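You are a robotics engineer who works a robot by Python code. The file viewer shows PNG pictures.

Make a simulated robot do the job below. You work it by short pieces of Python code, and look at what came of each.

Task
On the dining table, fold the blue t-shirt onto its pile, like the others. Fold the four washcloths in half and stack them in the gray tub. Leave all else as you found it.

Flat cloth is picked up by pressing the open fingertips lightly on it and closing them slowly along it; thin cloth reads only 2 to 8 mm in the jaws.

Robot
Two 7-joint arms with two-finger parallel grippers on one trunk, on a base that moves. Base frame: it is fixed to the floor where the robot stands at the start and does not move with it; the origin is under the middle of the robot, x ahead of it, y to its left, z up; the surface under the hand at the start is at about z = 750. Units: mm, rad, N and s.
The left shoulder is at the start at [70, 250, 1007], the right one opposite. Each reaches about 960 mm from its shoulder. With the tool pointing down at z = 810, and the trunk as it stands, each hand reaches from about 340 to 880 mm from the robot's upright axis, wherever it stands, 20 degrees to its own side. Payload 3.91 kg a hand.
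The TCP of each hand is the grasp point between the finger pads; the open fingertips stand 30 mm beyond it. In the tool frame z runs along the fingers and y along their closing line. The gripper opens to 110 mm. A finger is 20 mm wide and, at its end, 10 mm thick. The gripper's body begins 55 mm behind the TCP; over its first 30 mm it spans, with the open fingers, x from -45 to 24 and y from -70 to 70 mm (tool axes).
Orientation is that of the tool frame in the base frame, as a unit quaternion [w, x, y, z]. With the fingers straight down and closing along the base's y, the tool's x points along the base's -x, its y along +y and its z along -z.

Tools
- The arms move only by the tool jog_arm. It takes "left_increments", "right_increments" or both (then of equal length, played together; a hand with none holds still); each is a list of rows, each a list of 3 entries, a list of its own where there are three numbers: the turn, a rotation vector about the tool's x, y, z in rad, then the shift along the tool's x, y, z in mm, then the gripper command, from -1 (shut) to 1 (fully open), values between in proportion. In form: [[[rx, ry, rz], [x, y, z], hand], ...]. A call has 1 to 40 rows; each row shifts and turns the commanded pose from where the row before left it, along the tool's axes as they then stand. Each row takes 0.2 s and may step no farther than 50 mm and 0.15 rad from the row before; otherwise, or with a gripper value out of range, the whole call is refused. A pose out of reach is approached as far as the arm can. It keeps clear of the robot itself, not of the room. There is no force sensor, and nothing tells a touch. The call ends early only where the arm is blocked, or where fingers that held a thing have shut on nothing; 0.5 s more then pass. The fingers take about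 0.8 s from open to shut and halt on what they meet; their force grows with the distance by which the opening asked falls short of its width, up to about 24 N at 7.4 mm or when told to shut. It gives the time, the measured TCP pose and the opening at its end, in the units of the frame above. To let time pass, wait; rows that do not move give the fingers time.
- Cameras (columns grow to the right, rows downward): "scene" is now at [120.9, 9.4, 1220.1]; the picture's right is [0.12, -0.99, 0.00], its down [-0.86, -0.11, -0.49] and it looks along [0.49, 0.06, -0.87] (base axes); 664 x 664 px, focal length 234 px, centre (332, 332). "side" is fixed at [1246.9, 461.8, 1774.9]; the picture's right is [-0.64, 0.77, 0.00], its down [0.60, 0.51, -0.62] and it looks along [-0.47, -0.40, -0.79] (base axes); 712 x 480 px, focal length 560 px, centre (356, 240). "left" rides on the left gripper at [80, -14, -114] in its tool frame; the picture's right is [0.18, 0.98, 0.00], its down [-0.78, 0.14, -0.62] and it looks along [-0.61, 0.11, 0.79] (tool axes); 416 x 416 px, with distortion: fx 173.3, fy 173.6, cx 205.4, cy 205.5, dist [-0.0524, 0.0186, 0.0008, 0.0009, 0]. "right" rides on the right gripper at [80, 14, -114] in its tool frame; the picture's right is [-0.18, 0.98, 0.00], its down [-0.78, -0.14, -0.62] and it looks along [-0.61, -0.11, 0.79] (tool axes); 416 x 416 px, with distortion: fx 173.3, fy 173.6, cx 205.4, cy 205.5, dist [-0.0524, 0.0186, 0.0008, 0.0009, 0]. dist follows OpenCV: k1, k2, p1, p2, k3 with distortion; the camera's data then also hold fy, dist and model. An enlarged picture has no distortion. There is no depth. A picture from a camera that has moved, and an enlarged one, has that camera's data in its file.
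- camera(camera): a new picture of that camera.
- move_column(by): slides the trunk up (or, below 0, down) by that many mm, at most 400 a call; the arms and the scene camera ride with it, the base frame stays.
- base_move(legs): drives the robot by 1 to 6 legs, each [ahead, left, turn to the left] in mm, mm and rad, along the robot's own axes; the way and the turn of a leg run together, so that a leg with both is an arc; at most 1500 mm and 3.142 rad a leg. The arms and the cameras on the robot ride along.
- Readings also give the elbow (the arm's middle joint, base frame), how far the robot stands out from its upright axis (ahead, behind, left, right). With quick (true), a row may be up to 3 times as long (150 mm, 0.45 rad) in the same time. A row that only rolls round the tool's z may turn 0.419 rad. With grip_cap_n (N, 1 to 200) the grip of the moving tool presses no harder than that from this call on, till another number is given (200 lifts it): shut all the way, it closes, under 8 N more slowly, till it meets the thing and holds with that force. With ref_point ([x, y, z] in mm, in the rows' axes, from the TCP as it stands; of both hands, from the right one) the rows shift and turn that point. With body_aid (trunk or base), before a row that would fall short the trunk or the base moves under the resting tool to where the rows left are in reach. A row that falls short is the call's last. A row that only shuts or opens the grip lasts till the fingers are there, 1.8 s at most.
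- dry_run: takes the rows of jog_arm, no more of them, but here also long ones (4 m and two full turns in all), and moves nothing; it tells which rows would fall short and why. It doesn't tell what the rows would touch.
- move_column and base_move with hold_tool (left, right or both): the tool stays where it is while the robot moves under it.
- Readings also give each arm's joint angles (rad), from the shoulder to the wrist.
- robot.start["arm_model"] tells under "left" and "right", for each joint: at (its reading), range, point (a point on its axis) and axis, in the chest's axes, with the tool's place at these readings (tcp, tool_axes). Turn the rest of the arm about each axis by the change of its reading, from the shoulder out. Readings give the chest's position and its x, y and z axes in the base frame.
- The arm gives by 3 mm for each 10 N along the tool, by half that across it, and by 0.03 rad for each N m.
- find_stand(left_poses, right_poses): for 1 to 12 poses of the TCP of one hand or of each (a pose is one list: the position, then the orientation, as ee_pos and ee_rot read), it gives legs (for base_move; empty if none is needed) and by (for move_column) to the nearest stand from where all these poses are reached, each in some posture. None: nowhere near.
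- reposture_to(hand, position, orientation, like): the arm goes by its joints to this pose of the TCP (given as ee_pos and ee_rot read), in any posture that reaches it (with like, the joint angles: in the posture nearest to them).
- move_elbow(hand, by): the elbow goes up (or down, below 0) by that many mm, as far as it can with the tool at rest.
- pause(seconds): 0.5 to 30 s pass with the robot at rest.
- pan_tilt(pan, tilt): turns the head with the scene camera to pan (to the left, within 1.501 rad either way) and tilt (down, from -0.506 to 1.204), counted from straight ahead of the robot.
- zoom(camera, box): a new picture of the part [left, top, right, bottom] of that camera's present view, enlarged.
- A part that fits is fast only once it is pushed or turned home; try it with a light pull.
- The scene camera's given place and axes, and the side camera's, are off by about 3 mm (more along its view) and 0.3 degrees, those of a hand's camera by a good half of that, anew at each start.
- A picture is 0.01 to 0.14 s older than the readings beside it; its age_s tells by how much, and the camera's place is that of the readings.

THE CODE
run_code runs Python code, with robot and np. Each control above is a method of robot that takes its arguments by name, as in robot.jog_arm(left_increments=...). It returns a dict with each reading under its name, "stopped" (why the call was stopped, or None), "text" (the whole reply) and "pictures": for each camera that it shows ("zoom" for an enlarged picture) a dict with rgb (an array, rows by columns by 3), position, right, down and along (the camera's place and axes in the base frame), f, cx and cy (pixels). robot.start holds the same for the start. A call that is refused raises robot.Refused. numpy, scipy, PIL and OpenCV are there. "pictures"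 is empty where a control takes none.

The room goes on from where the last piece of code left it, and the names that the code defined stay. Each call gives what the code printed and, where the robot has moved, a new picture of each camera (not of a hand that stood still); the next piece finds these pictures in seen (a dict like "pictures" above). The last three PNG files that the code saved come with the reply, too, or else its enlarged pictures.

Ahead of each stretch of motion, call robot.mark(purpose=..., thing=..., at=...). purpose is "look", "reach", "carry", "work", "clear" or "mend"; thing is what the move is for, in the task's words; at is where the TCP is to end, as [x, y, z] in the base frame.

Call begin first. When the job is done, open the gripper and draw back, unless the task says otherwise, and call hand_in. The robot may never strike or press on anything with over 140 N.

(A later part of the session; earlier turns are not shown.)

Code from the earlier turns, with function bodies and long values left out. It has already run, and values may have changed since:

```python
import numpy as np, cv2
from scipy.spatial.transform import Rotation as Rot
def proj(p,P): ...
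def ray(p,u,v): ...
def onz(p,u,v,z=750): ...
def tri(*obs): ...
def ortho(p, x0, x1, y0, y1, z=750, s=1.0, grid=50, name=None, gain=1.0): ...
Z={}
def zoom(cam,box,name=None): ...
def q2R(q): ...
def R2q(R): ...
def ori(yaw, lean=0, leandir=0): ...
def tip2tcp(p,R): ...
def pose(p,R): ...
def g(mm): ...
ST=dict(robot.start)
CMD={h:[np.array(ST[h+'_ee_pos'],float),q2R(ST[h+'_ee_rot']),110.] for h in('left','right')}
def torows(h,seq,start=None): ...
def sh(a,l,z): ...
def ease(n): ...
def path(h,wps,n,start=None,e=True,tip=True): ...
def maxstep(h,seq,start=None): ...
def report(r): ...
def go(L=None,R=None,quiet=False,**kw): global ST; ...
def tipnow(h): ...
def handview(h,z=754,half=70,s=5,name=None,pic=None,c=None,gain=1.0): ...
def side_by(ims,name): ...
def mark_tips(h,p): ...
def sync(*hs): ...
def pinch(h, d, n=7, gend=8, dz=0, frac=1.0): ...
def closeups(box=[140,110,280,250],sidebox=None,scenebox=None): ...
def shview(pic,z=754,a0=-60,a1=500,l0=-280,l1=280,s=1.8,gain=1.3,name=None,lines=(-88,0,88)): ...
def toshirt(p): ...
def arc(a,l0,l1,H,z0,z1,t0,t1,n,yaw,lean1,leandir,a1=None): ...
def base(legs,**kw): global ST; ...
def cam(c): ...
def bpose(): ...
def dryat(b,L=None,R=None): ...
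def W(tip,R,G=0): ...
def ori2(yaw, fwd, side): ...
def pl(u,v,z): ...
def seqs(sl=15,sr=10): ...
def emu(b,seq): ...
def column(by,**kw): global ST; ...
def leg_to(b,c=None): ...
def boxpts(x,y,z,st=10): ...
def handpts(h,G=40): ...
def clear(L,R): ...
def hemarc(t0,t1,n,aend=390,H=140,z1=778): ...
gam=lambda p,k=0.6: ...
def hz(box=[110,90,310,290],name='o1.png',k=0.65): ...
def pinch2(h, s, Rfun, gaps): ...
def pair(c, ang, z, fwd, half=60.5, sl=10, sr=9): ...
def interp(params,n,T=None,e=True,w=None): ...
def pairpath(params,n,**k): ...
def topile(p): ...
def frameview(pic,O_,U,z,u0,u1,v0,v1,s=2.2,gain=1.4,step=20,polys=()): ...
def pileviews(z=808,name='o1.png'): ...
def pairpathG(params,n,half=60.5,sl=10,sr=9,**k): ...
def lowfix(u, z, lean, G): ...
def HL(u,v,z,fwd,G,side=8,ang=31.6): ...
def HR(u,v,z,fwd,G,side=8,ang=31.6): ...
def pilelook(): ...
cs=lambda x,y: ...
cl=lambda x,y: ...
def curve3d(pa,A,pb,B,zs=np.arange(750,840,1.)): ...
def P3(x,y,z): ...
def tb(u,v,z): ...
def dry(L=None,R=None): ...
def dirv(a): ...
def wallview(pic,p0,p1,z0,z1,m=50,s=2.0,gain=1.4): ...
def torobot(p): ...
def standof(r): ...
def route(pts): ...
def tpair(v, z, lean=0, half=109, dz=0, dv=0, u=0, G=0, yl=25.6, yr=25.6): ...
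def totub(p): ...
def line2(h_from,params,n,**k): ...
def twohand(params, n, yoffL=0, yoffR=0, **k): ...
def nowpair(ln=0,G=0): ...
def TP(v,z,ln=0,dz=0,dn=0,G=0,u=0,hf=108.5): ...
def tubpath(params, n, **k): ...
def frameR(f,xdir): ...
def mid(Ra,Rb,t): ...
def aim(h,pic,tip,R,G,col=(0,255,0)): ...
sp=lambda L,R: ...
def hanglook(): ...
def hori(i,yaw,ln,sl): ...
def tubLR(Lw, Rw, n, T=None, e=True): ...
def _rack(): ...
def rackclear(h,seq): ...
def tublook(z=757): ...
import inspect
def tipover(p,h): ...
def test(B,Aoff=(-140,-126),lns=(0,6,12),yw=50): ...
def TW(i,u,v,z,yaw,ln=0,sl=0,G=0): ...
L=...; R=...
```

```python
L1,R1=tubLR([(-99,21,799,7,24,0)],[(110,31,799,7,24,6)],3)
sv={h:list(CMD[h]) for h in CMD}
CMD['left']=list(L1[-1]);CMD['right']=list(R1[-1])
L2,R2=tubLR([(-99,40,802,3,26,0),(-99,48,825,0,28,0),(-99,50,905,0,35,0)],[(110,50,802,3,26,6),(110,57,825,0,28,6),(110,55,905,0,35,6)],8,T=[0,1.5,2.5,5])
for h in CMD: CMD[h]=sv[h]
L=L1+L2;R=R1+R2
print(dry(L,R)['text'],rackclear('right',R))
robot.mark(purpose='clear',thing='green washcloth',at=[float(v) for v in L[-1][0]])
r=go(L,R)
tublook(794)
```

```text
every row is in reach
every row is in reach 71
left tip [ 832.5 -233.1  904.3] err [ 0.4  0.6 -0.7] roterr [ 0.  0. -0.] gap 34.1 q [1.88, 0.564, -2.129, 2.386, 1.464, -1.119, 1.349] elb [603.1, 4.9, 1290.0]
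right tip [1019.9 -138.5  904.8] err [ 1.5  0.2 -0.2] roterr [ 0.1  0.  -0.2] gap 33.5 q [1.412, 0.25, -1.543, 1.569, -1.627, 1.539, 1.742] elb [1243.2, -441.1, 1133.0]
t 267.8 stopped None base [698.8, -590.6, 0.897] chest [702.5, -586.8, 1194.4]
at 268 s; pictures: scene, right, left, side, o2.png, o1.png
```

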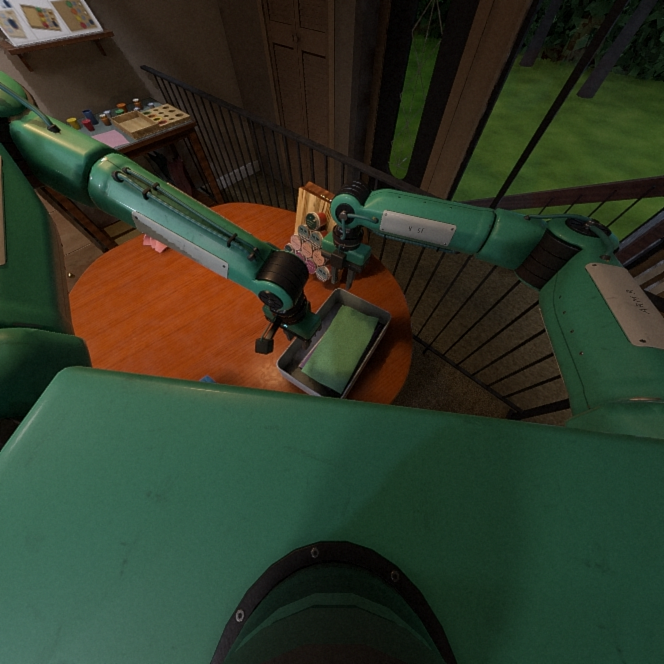

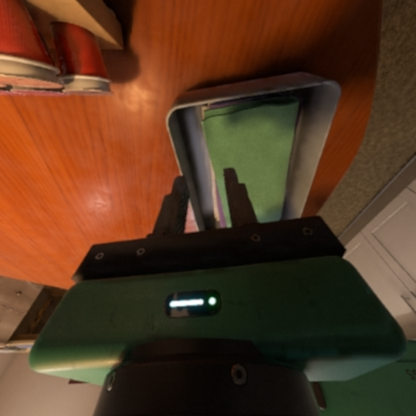

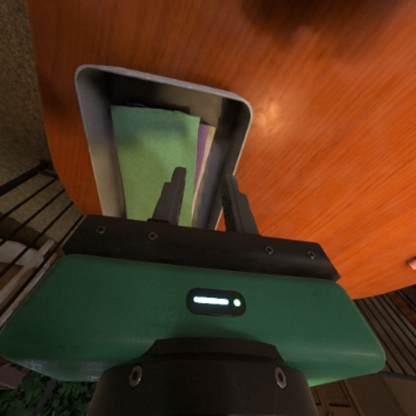

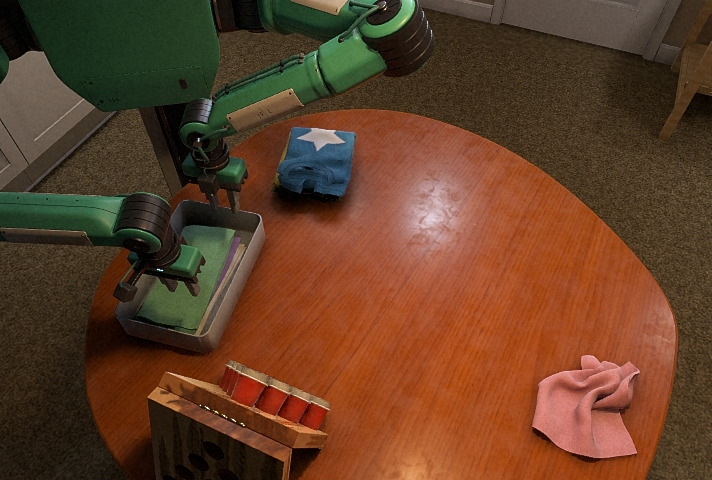

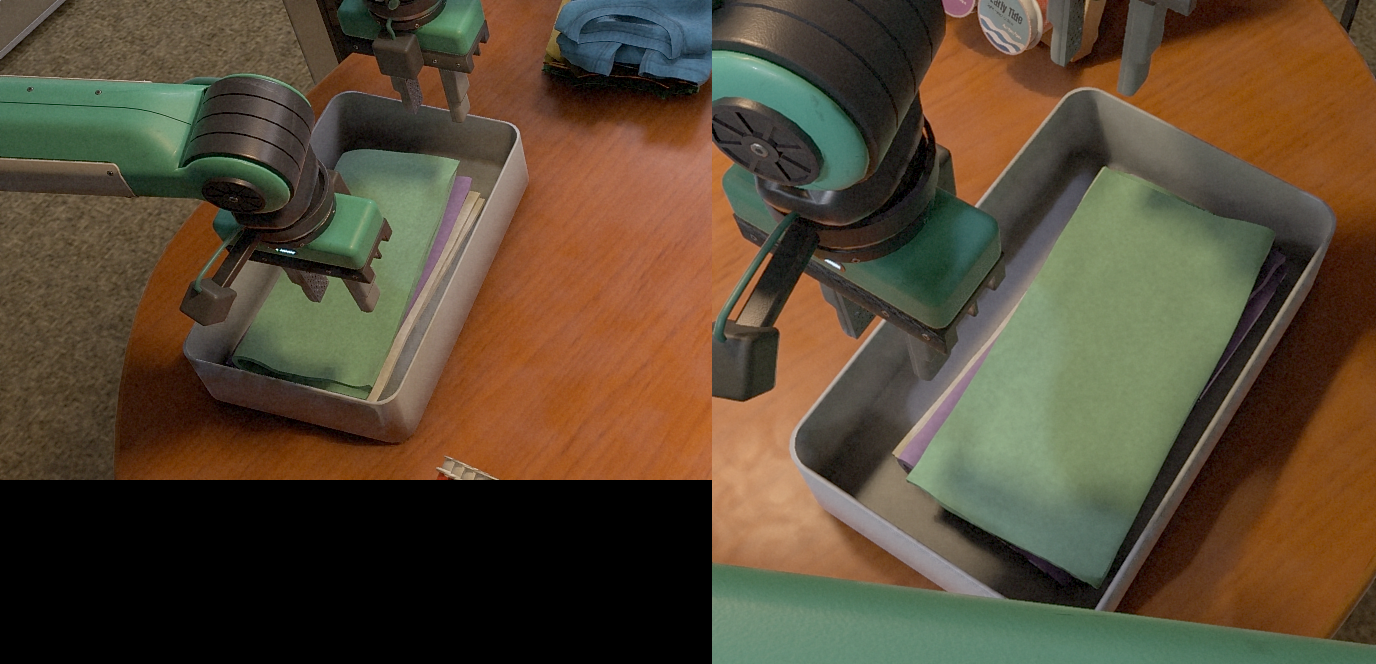

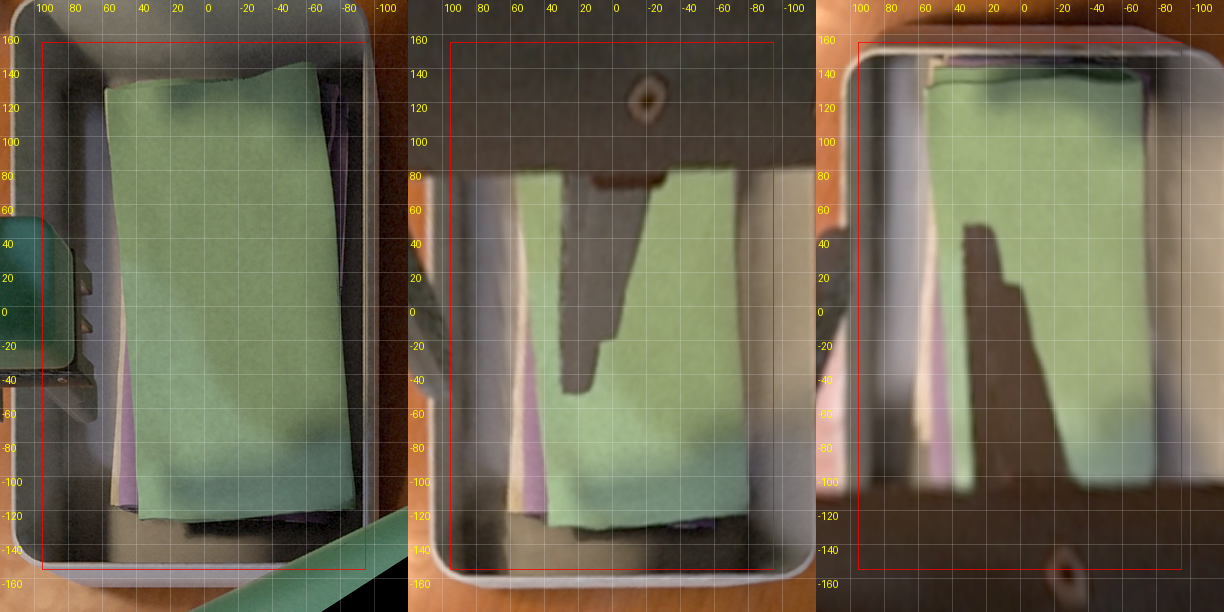

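```python
Z['dp']=zoom('side',[520,340,650,470])
side_by([ortho(Z['dp'],490,790,430,660,z=759,s=2.4,grid=20),ortho(Z['s2_pink'],490,790,430,660,z=759,s=2.4,grid=20)],'o1.png')
print(tri((Z['dp'],1055-712,59),(Z['s2_pink'],1020-664,476)),tri((Z['dp'],1232-712,79),(Z['s2_pink'],805-664,503)))
print({k_:v for k_,v in ST.items() if 'stand' in k_ or 'out' in k_ or 'extent' in k_},[k_ for k_ in ST])
sv=cam('side')
print([onz(sv,*q,750).round(0)[:2].tolist() for q in [(85,370),(95,300),(130,240),(180,190),(230,152),(290,122),(370,108),(450,124),(530,160),(600,210),(660,280),(678,340),(660,440)]])
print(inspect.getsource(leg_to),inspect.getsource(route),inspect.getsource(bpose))
```

```text
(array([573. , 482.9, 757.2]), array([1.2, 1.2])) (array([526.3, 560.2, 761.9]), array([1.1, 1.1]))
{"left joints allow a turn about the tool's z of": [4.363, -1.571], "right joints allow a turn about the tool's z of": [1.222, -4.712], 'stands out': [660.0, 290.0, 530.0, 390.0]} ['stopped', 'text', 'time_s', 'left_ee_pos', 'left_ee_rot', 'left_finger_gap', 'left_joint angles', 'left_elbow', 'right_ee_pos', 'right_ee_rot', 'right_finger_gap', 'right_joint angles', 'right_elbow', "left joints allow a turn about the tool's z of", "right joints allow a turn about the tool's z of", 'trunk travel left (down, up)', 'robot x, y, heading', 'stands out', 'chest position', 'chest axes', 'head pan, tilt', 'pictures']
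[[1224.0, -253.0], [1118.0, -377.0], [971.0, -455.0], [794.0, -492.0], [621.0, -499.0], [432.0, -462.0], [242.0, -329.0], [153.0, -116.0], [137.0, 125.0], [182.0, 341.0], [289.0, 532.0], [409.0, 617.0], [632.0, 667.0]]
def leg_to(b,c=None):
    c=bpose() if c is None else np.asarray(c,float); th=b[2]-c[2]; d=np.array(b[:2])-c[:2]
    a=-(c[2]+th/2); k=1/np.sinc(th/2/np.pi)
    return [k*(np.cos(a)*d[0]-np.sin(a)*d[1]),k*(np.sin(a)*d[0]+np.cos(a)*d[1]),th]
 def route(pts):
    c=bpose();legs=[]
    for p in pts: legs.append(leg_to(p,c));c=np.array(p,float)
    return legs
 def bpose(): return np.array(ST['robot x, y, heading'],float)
at 268 s; pictures: o1.png
```

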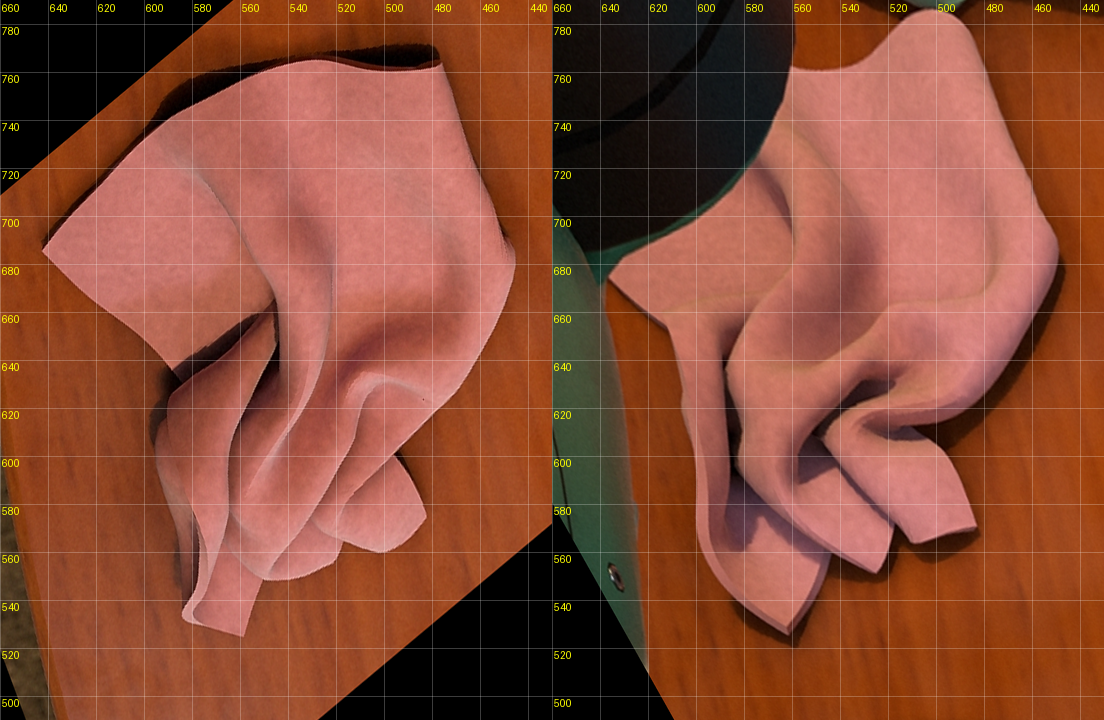

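```python
print(ST['trunk travel left (down, up)'])
b0=bpose()
def reachtest(b,ln,yaw=-70,ld=272):
    Rq=ori(yaw,ln,ld)
    S=path('left',[((760,0,905),ori(-15,5,ld),30),((620,380,830),ori(-60,ln*.8,ld),30),((578,495,752),Rq,30)],22)
    Se=emu(b,S)
    # bridge from the present pose
    rr=robot.dry_run(left_increments=torows('left',Se))
    return rr['text'][:170]
for b in [(b0[0],b0[1],b0[2],0),(b0[0],b0[1],b0[2],-120),(b0[0],b0[1],b0[2],-200),(b0[0],b0[1],0.45,0),(b0[0],b0[1],0.45,-120)]:
    for ln in (25,32,38,45,52):
        t_=reachtest(b,ln);print(np.round(b,2),ln,t_)
        if 'every' in t_: break
```

```text
[-631.0, 309.0]
[ 698.8 -590.6    0.9    0. ] 25 left hand would fall short: row 20, 21, 22 (row 20: the arm is stretched; short by 14.0 mm and 0.017 rad; no clear posture reaches the last pose from here; it does with t
[ 698.8 -590.6    0.9    0. ] 32 left hand would fall short: row 21, 22 (row 21: the arm is stretched; short by 16.0 mm and 0.017 rad; the last pose is in reach with the trunk moved by -150.0 mm; with bo
[ 698.8 -590.6    0.9    0. ] 38 left hand would fall short: row 22 (row 22: joint 4 at its end (1 is at the shoulder); short by 20.0 mm and 0.035 rad; the last pose is in reach with the trunk moved by -
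[ 698.8 -590.6    0.9    0. ] 45 left hand would fall short: row 22 (row 22: the arm is stretched; short by 5.0 mm and 0.0 rad; the last pose is in reach with the trunk moved by -50.0 mm; with body_aid t
[ 698.8 -590.6    0.9    0. ] 52 every row is in reach
[ 698.8 -590.6    0.9 -120. ] 25 left hand would fall short: row 21, 22 (row 21: the arm is stretched; short by 7.0 mm and 0.017 rad; no clear posture reaches the last pose from here; it does with the ba
[ 698.8 -590.6    0.9 -120. ] 32 every row is in reach
[ 698.8 -590.6    0.9 -200. ] 25 left hand would fall short: row 22 (row 22: the arm is stretched; short by 17.0 mm and 0.017 rad; no clear posture reaches the last pose from here; it does with the base 
[ 698.8 -590.6    0.9 -200. ] 32 every row is in reach
[ 6.988e+02 -5.906e+02  4.500e-01  0.000e+00] 25 left hand would fall short: row 1, 2, 3, 4, 5, 6, 7, 8, 9, 22 (row 1: joint 4 at its end (1 is at the shoulder); short by 116.0 mm and 0.244 rad; the last pose is in reac
[ 6.988e+02 -5.906e+02  4.500e-01  0.000e+00] 32 left hand would fall short: row 1, 2, 3, 4, 5, 6, 7, 8, 9 (row 1: joint 4 at its end (1 is at the shoulder); short by 116.0 mm and 0.244 rad; another posture of the arm r
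[ 6.988e+02 -5.906e+02  4.500e-01  0.000e+00] 38 left hand would fall short: row 1, 2, 3, 4, 5, 6, 7, 8, 9 (row 1: joint 4 at its end (1 is at the shoulder); short by 116.0 mm and 0.244 rad; another posture of the arm r
[ 6.988e+02 -5.906e+02  4.500e-01  0.000e+00] 45 left hand would fall short: row 1, 2, 3, 4, 5, 6, 7, 8, 9 (row 1: joint 4 at its end (1 is at the shoulder); short by 116.0 mm and 0.244 rad; another posture of the arm r
[ 6.988e+02 -5.906e+02  4.500e-01  0.000e+00] 52 left hand would fall short: row 1, 2, 3, 4, 5, 6, 7, 8, 9 (row 1: joint 4 at its end (1 is at the shoulder); short by 116.0 mm and 0.244 rad; another posture of the arm r
[ 6.988e+02 -5.906e+02  4.500e-01 -1.200e+02] 25 left hand would fall short: row 1, 2, 3, 4, 5, 6, 7, 8, 9, 10 (row 1: joint 4 at its end (1 is at the shoulder); short by 151.0 mm and 0.262 rad; another posture of the a
[ 6.988e+02 -5.906e+02  4.500e-01 -1.200e+02] 32 left hand would fall short: row 1, 2, 3, 4, 5, 6, 7, 8, 9, 10 (row 1: joint 4 at its end (1 is at the shoulder); short by 151.0 mm and 0.262 rad; another posture of the a
[ 6.988e+02 -5.906e+02  4.500e-01 -1.200e+02] 38 left hand would fall short: row 1, 2, 3, 4, 5, 6, 7, 8, 9, 10 (row 1: joint 4 at its end (1 is at the shoulder); short by 151.0 mm and 0.262 rad; another posture of the a
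[ 6.988e+02 -5.906e+02  4.500e-01 -1.200e+02] 45 left hand would fall short: row 1, 2, 3, 4, 5, 6, 7, 8, 9, 10 (row 1: joint 4 at its end (1 is at the shoulder); short by 151.0 mm and 0.262 rad; another posture of the a
[ 6.988e+02 -5.906e+02  4.500e-01 -1.200e+02] 52 left hand would fall short: row 1, 2, 3, 4, 5, 6, 7, 8, 9, 10 (row 1: joint 4 at its end (1 is at the shoulder); short by 151.0 mm and 0.262 rad; another posture of the a
at 268 s; pictures: scene, side
```

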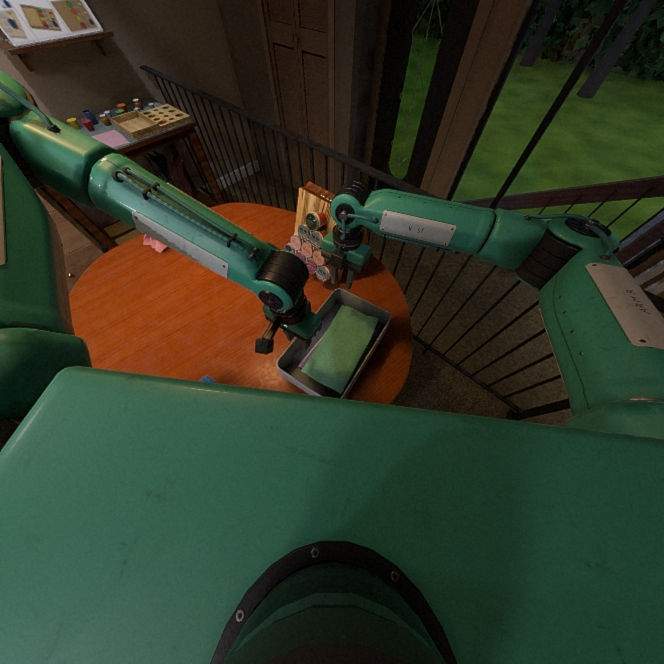

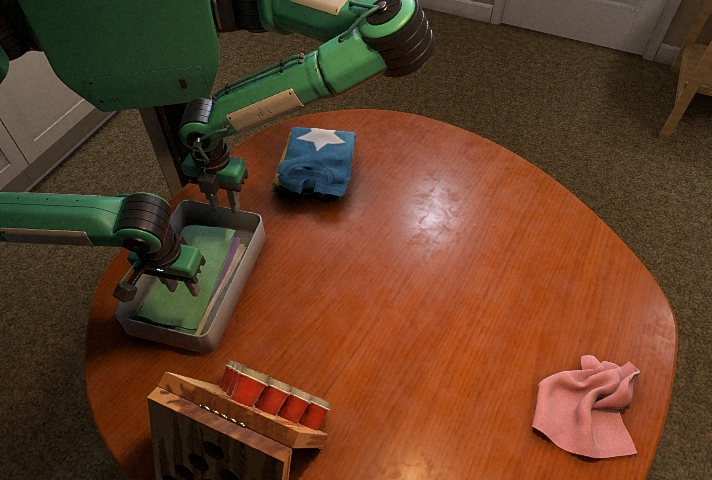

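```python
for ln in (48,50,52):
    Rp=ori(-80,ln,280)
    # low corner of the fingertips lies 10 mm toward -x(tool)
    low=np.array([568,506,749.5]);tipc=low+Rp.apply([10,0,0])
    S=path('left',[((770,-20,905),ori(-15,8,280),30),((615,370,850),ori(-70,ln*.85,280),30),(tipc+[0,0,30],Rp,30),(tipc+[0,6,-2],Rp,30)],28)
    print(ln,tipc.round(1),maxstep('left',S),robot.dry_run(left_increments=torows('left',S))['text'][:200])
    pts=S[-1][1].apply(handpts('left',30))+S[-1][0];far=np.linalg.norm(pts-tipc,axis=1)>70;print(pts[far][:,2].min())
```

```text
48 [566.8 512.6 756.9] (np.float64(36.716163935212855), np.float64(0.1094925793707974)) left hand would fall short: row 26, 27, 28 (row 26: the arm is stretched; short by 6.0 mm and 0.017 rad; the last pose is in reach with the trunk moved by -100.0 mm; with body_aid the robot looks for 
773.5400952346291
50 [566.9 512.3 757.2] (np.float64(36.64918913630009), np.float64(0.10944981842568714)) left hand would fall short: row 27, 28 (row 27: the arm is stretched; short by 16.0 mm and 0.0 rad; the last pose is in reach with the trunk moved by -100.0 mm; with body_aid the robot looks for a pla
769.6463165971102
52 [566.9 512.1 757.4] (np.float64(36.58399784571914), np.float64(0.10940660690061077)) left hand would fall short: row 27, 28 (row 27: the arm is stretched; short by 15.0 mm and 0.0 rad; the last pose is in reach with the trunk moved by -50.0 mm; with body_aid the robot looks for a plac
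765.7255560841961
at 268 s; pictures: scene, side
```

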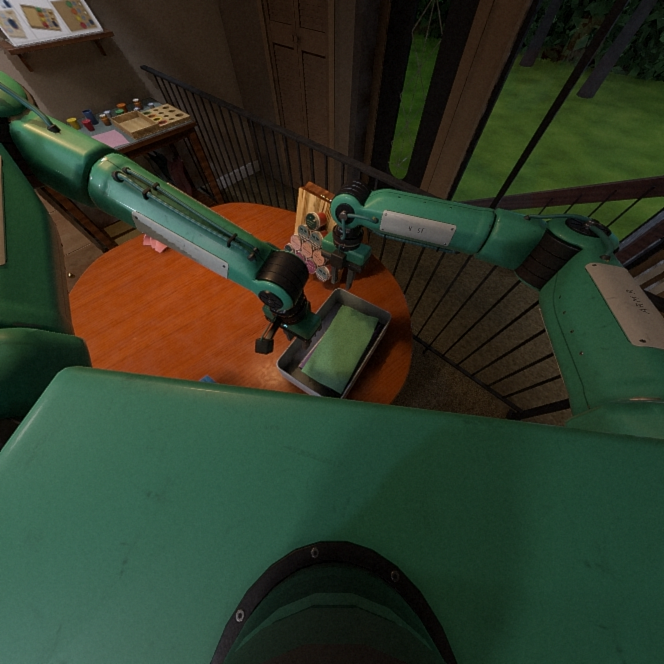

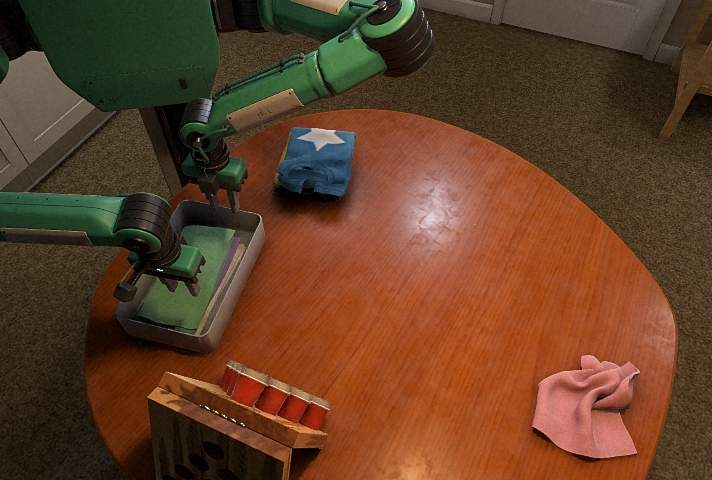

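```python
sv=cam('side');fw=np.r_[dirv(np.degrees(b0[2])),0];lf=np.r_[dirv(np.degrees(b0[2])+90),0]
for q in [(100,110),(150,106),(208,98),(218,70),(60,80)]:
    d=ray(sv,*q)
    for ah in (80,130):
        s_=(ah-(sv['position']-np.r_[b0[:2],0])@fw)/(d@fw);X=sv['position']+s_*d;print(q,ah,X.round(0),round((X-np.r_[b0[:2],0])@lf))
for dz in (-100,-140):
  for ln in (38,42,46):
    Rp=ori(-80,ln,280)
    low=np.array([568,506,749.5]);tipc=low+Rp.apply([10,0,0])
    S=path('left',[((770,-20,905),ori(-15,8,280),30),((615,370,850),ori(-70,ln*.85,280),30),(tipc+[0,0,30],Rp,30),(tipc+[0,6,-2],Rp,30)],28)
    print(dz,ln,robot.dry_run(left_increments=torows('left',emu((*b0,dz),S)))['text'][:140])
```

```text
(100, 110) 80 [ 852. -611.  974.] -132
(100, 110) 130 [ 870. -561. 1011.] -115
(150, 106) 80 [ 769. -544.  969.] -26
(150, 106) 130 [ 791. -498. 1006.] -14
(208, 98) 80 [ 668. -463.  971.] 104
(208, 98) 130 [ 694. -421. 1008.] 110
(218, 70) 80 [ 640. -441. 1040.] 140
(218, 70) 130 [ 668. -399. 1074.] 144
(60, 80) 80 [ 891. -642. 1061.] -183
(60, 80) 130 [ 908. -591. 1094.] -164
-100 38 left hand would fall short: row 27, 28 (row 27: the arm is stretched; short by 17.0 mm and 0.0 rad; the last pose is in reach with the trunk
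-100 42 left hand would fall short: row 28 (row 28: joint 4 at its end (1 is at the shoulder); short by 9.0 mm and 0.0 rad; the last pose is in reac
-100 46 every row is in reach
-140 38 left hand would fall short: row 28 (row 28: joint 4 at its end (1 is at the shoulder); short by 18.0 mm and 0.0 rad; the last pose is in rea
-140 42 every row is in reach
-140 46 every row is in reach
at 268 s; pictures: scene, side
```

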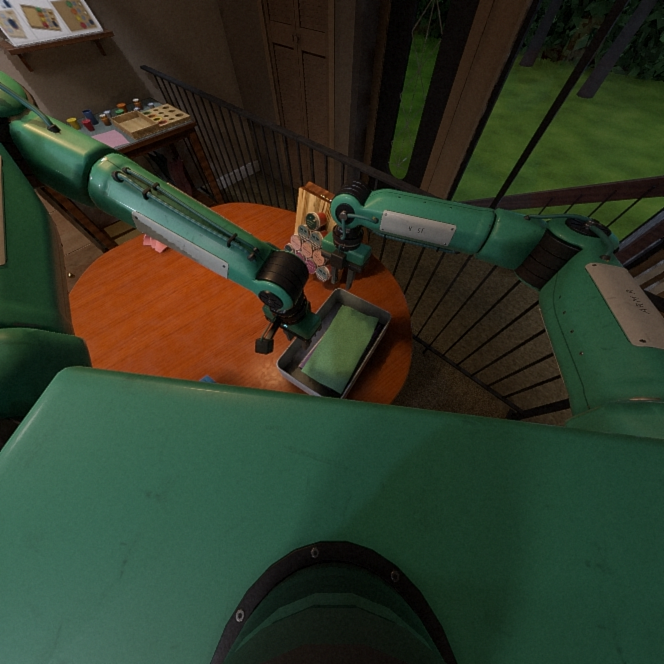

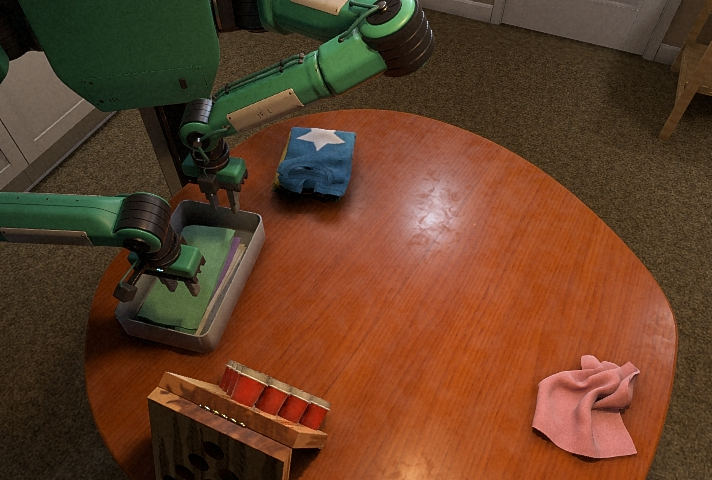

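```python
Rp=ori(-80,44,280)
low=np.array([568,504,749.5]);tipc=low+Rp.apply([10,0,0])
L=path('left',[((765,-20,925),ori(-15,8,280),30),((625,330,928),ori(-68,36,280),30),(tipc+[1,-6,175],Rp,30)],24)
print(tipc,maxstep('left',L),dry(L)['text'])
robot.mark(purpose='reach',thing='pink washcloth',at=[float(v) for v in L[-1][0]-[0,0,140]])
r=go(L)
if not r['stopped']:
    r=column(-140,hold_tool='right')
    Z['l']=zoom('left',[110,70,310,270]);Z['d']=zoom('side',[520,320,660,460])
    side_by([handview('left',z=755,pic=Z['l'],half=90,s=4),gam(Z['l'],.8)],'o1.png');gam(Z['d'],.8).save('o2.png')
```

```text
every row is in reach
[566.75087955 511.08411412 756.4465837 ] (np.float64(39.48517102450097), np.float64(0.11851758376485644)) every row is in reach
left tip [566.8 505.3 930. ] err [-0.9  0.2 -1.4] roterr [ 0.  -0.1  0.3] gap 31.0 q [1.581, 0.916, -2.042, 0.691, 1.318, -0.702, -2.203] elb [471.0, 12.8, 1189.1]
right tip [1019.5 -138.3  904.8] err [ 1.1  0.4 -0.2] roterr [ 0.1  0.  -0.2] gap 33.5 q [1.41, 0.251, -1.543, 1.573, -1.628, 1.538, 1.744] elb [1244.2, -441.9, 1134.0]
t 273.9 stopped None base [698.8, -590.6, 0.897] chest [701.6, -585.5, 1195.3]
left tip [566.9 504.5 790.8] err [0. 0. 0.] roterr [0. 0. 0.] gap 31.0 q [1.593, 0.913, -2.077, 0.691, 1.34, -0.693, -2.201] elb [473.0, 12.9, 1053.2]
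right tip [1019.3 -138.1  905.8] err [0. 0. 0.] roterr [0. 0. 0.] gap 33.5 q [1.588, 0.243, -1.412, 1.573, -1.454, 1.709, 1.773] elb [1245.1, -435.0, 1067.0]
t 276.6 stopped None base [698.8, -590.6, 0.897] chest [701.2, -586.2, 1055.9]
at 277 s; pictures: scene, left, side, o1.png, o2.png
```

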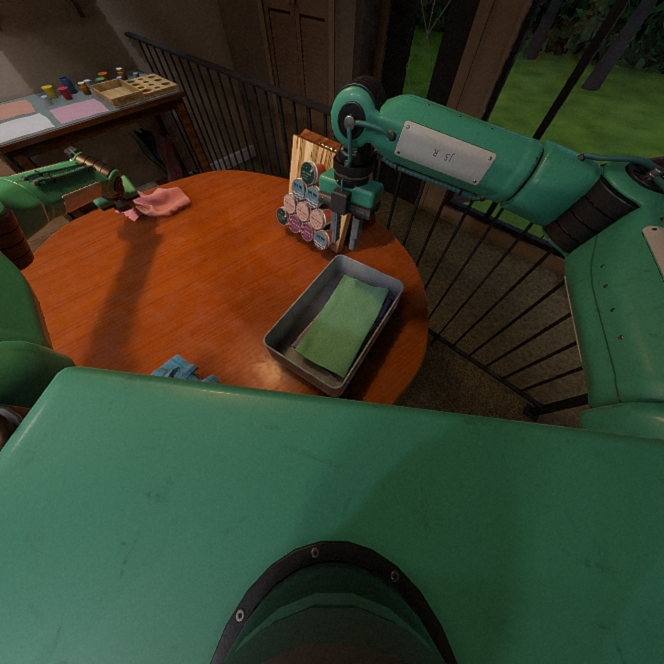

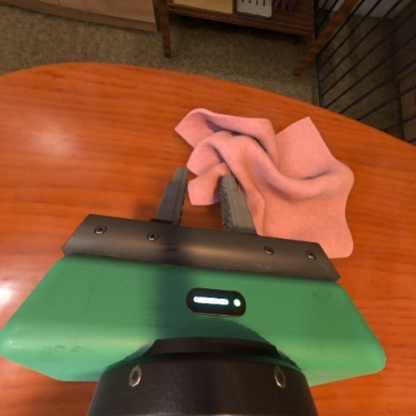

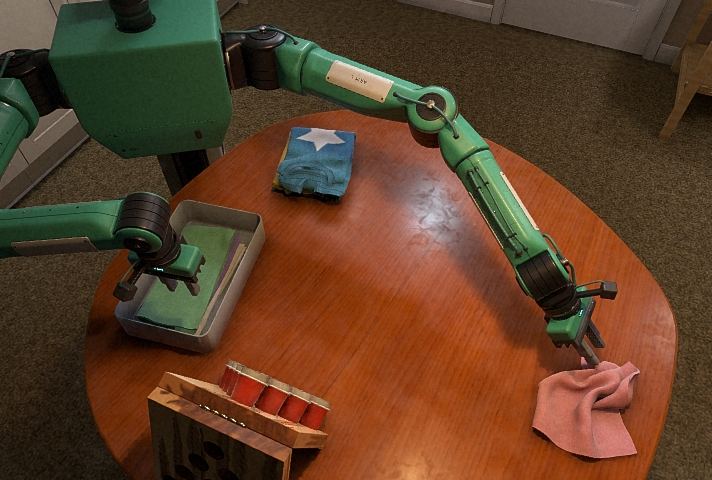

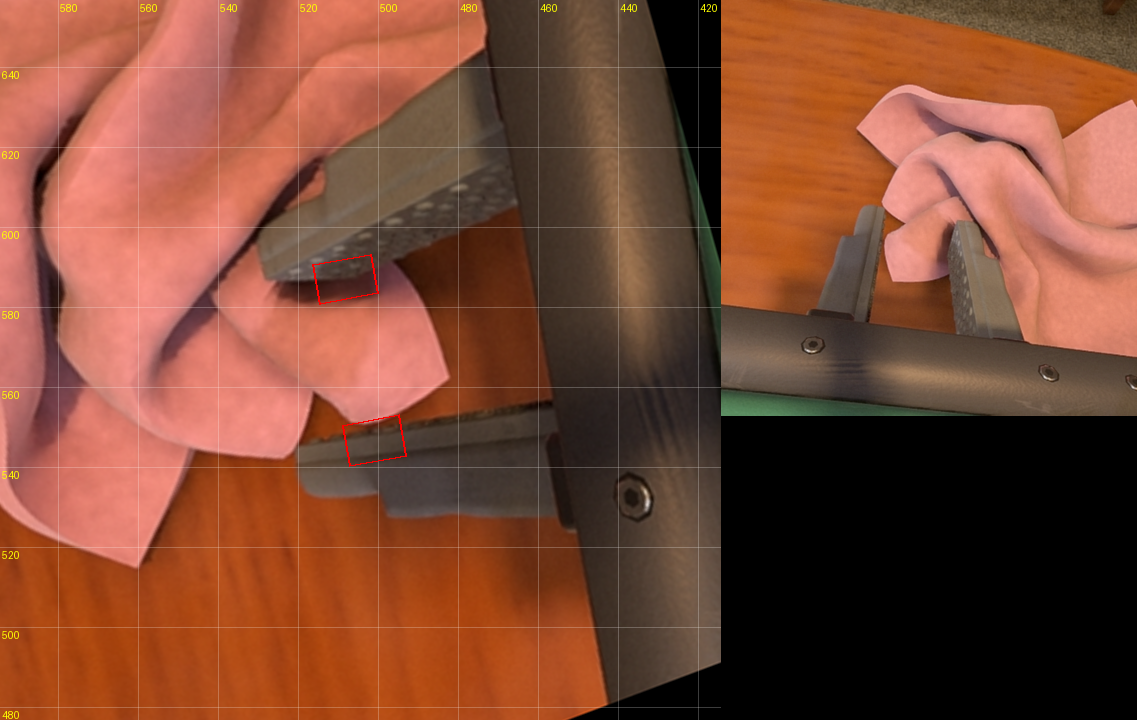

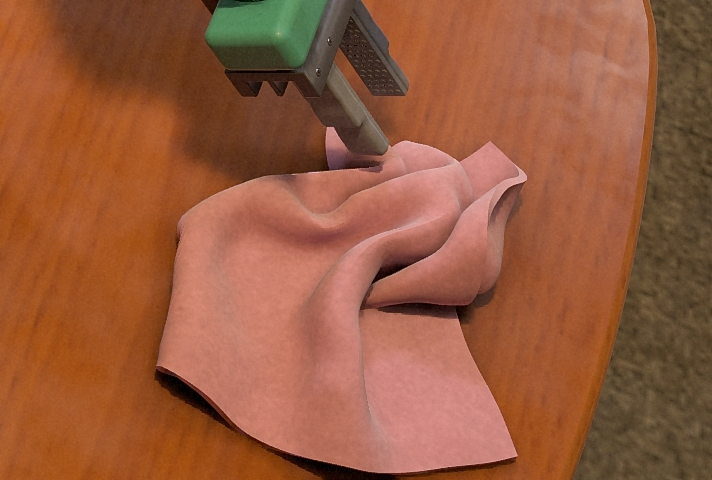

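```python
L=path('left',[((565,509,772),Rp,30),((564.2,510.5,754),Rp,30)],6)
print(dry(L)['text'])
robot.mark(purpose='reach',thing='pink washcloth',at=[float(v) for v in L[-1][0]])
r=go(L)
Z['l']=zoom('left',[150,120,270,240]);Z['d']=zoom('side',[555,330,635,390])
side_by([gam(Z['d'],.8),gam(Z['l'],.8)],'o1.png')
```

```text
every row is in reach
every row is in reach
left tip [564.4 510.6 757.9] err [-0.   0.   3.8] roterr [ 0.2 -0.2 -0.3] gap 31.0 q [1.492, 0.866, -2.028, 0.574, 1.395, -0.63, -2.265] elb [491.0, 15.1, 1026.1]
right tip [1019.6 -139.5  906. ] err [ 0.3 -1.4  0.2] roterr [ 0.1  0.  -0. ] gap 33.5 q [1.588, 0.243, -1.412, 1.571, -1.454, 1.709, 1.773] elb [1245.1, -435.0, 1067.0]
t 278.1 stopped None base [698.8, -590.6, 0.897] chest [701.5, -587.3, 1056.4]
at 278 s; pictures: scene, left, side, o1.png
```

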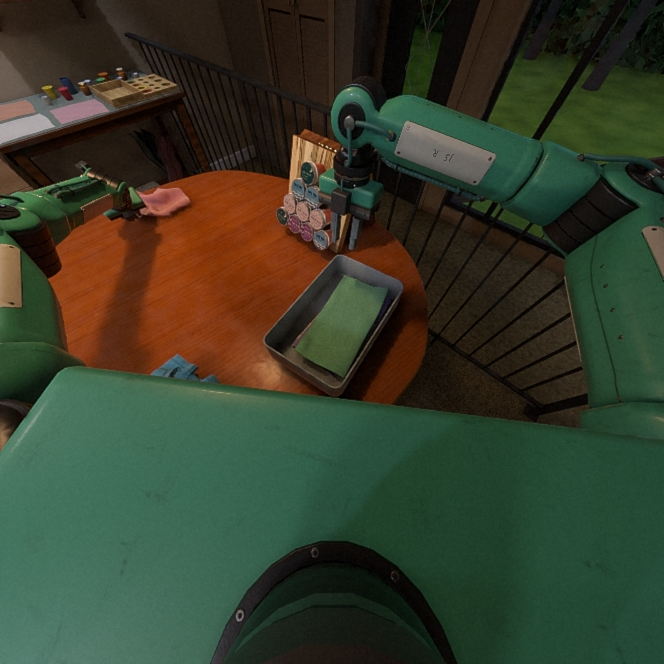

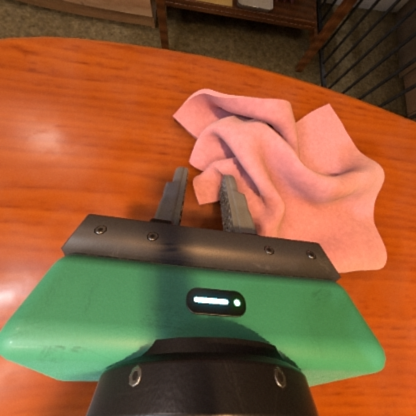

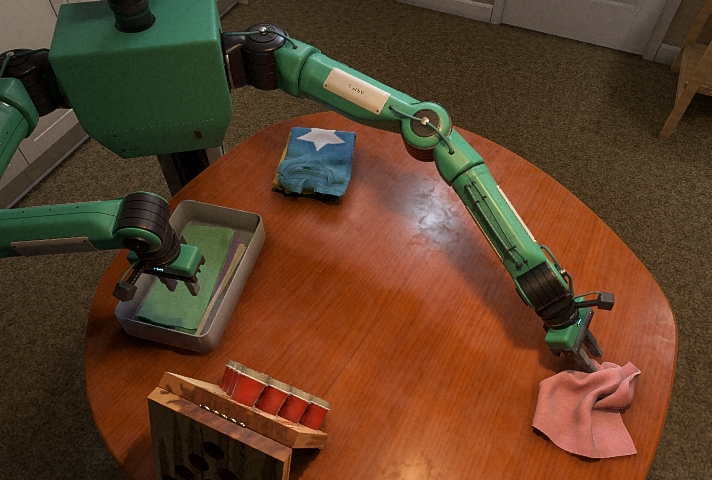

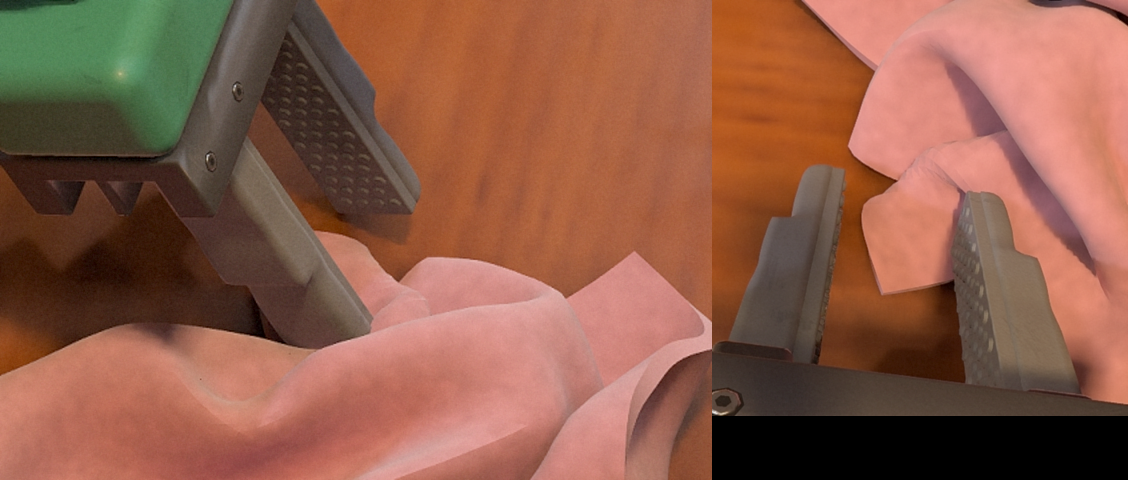

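```python
ax=np.r_[dirv(100),0]
Rf=lambda t: Rot.from_rotvec(ax*np.radians(-5*min(1,0.6+t*2)))*Rp
L=pinch2('left',1,Rf,[27,22,17,12,6])
print(dry(L)['text'])
robot.mark(purpose='reach',thing='pink washcloth',at=[float(v) for v in L[-1][0]])
r=go(L)
Z['l']=zoom('left',[150,120,270,240]);Z['d']=zoom('side',[555,330,635,390])
side_by([gam(Z['d'],.8),gam(Z['l'],.8)],'o1.png')
```

```text
every row is in reach
every row is in reach
left tip [574.6 513.3 757.9] err [-1.4  0.7  4.3] roterr [ 0.2  0.  -0.1] gap 8.4 q [1.475, 0.867, -1.981, 0.564, 1.435, -0.593, -2.271] elb [490.0, 14.9, 1022.1]
right tip [1019.4 -139.2  905.8] err [ 0.1 -1.1  0. ] roterr [ 0.1  0.  -0. ] gap 33.5 q [1.588, 0.241, -1.412, 1.569, -1.454, 1.709, 1.772] elb [1244.0, -435.0, 1066.0]
t 284.2 stopped None base [698.8, -590.6, 0.897] chest [701.3, -587.6, 1056.2]
at 284 s; pictures: scene, left, side, o1.png
```

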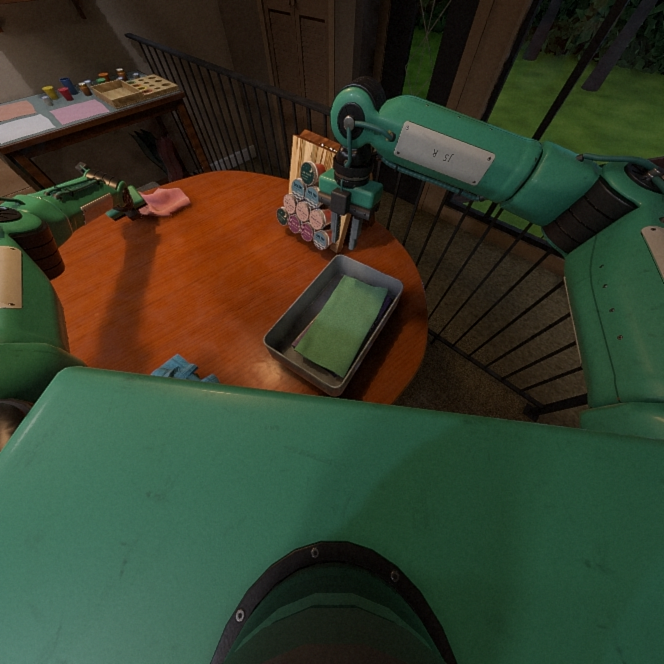

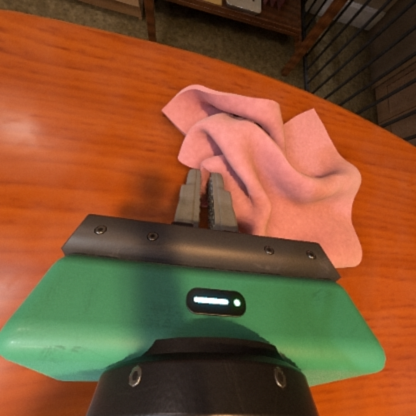

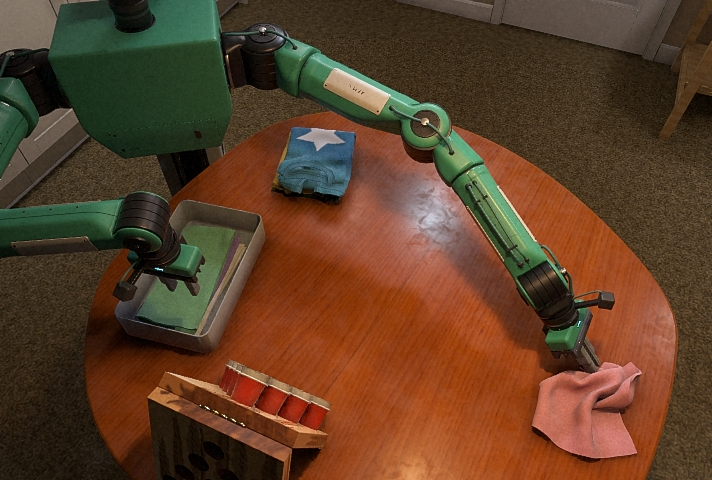

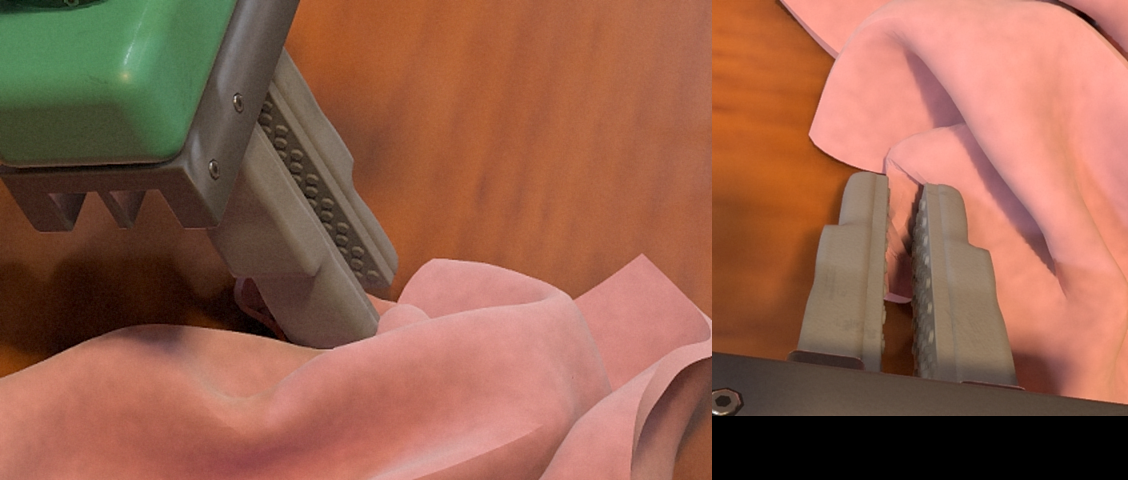

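```python
L=path('left',[((576,492,775),CMD['left'][1],0),((590,410,790),ori(-76,38,282),0),((680,245,792),ori(-58,26,295),0),((800,80,788),ori(-38,15,310),0)],22)
print(maxstep('left',L),dry(L)['text'],clear(L,[CMD['right']])[-3:])
robot.mark(purpose='carry',thing='pink washcloth',at=[float(v) for v in L[-1][0]])
r=go(L)
Z['d']=zoom('side',[320,220,520,420]);Z['s']=zoom('scene',[150,200,280,330]);Z['l']=cam('left')
side_by([gam(Z['d'],.8),gam(Z['s'],.8)],'o1.png')
```

```text
every row is in reach
(np.float64(28.8246443839903), np.float64(0.05643057289854589)) every row is in reach [109, 96, 86]
left tip [799.4  80.1 786.7] err [-0.6  0.2 -1.3] roterr [-0.3  0.  -0.5] gap 6.2 q [1.801, 0.888, -2.018, 1.82, 1.449, -1.449, -0.635] elb [479.0, 10.9, 1108.0]
right tip [1019.4 -138.4  905.3] err [ 0.1 -0.3 -0.5] roterr [0. 0. 0.] gap 33.5 q [1.588, 0.241, -1.407, 1.569, -1.456, 1.714, 1.773] elb [1244.0, -434.9, 1065.0]
t 289.7 stopped None base [698.8, -590.6, 0.897] chest [701.7, -586.7, 1054.8]
at 290 s; pictures: scene, left, side, o1.png
```

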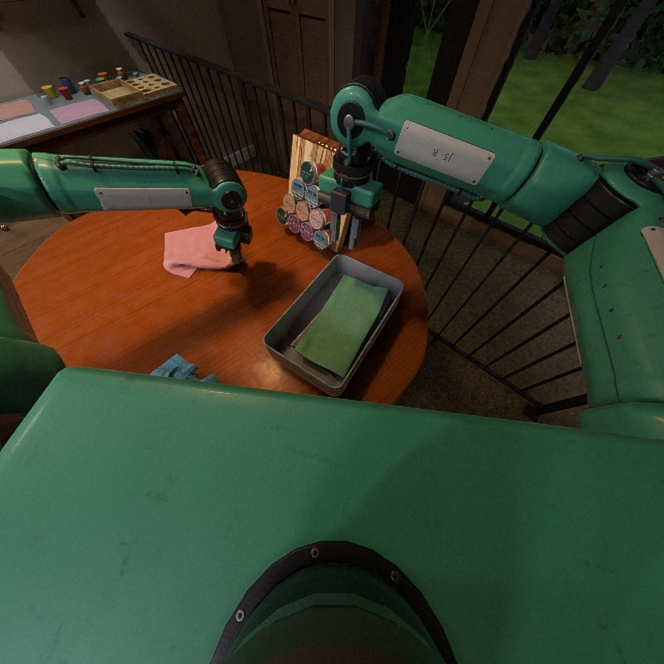

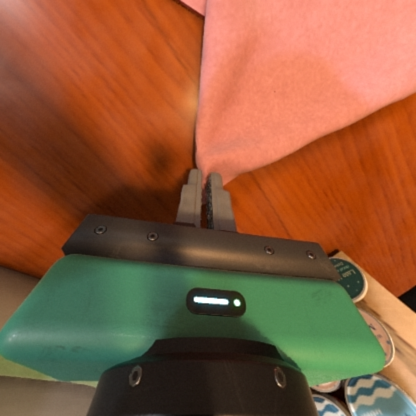

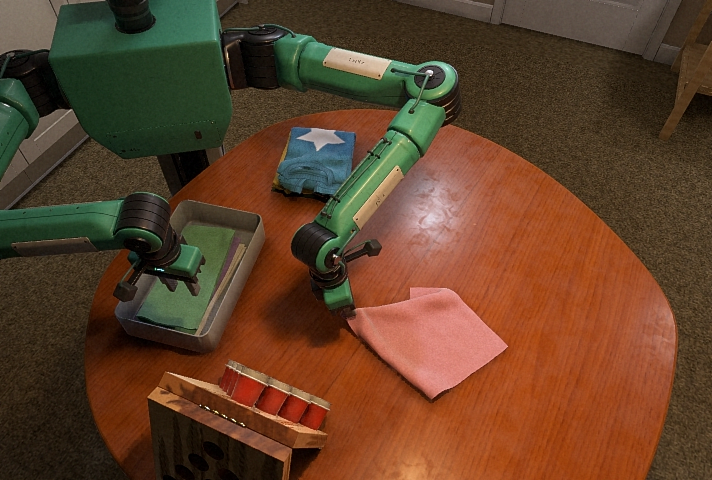

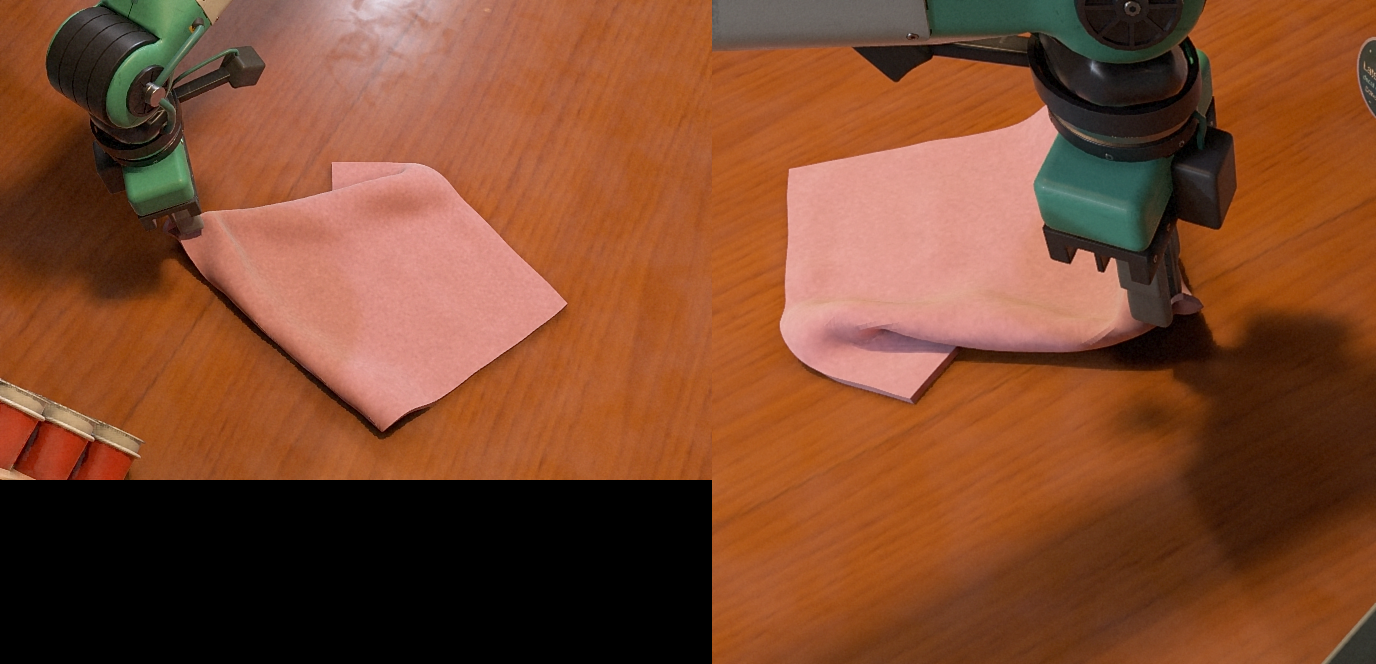

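```python
side_by([ortho(Z['d'],600,900,40,400,z=759,s=1.9,grid=20),ortho(Z['s'],600,900,40,400,z=759,s=1.9,grid=20)],'o1.png')
Z['s2']=zoom('scene',[195,235,255,295]);Z['l2']=zoom('left',[140,100,280,240]);Z['d2']=zoom('side',[330,285,400,345])
side_by([gam(Z['s2'],.7),gam(Z['d2'],.7)],'o2.png');gam(Z['l2'],.8).save('o3.png')
print(tri((Z['d'],332,162),(Z['s'],913-712,399)))
```

```text
(array([662.8, 124. , 757.1]), array([0.5, 0.5]))
at 290 s; pictures: o1.png, o2.png, o3.png
```

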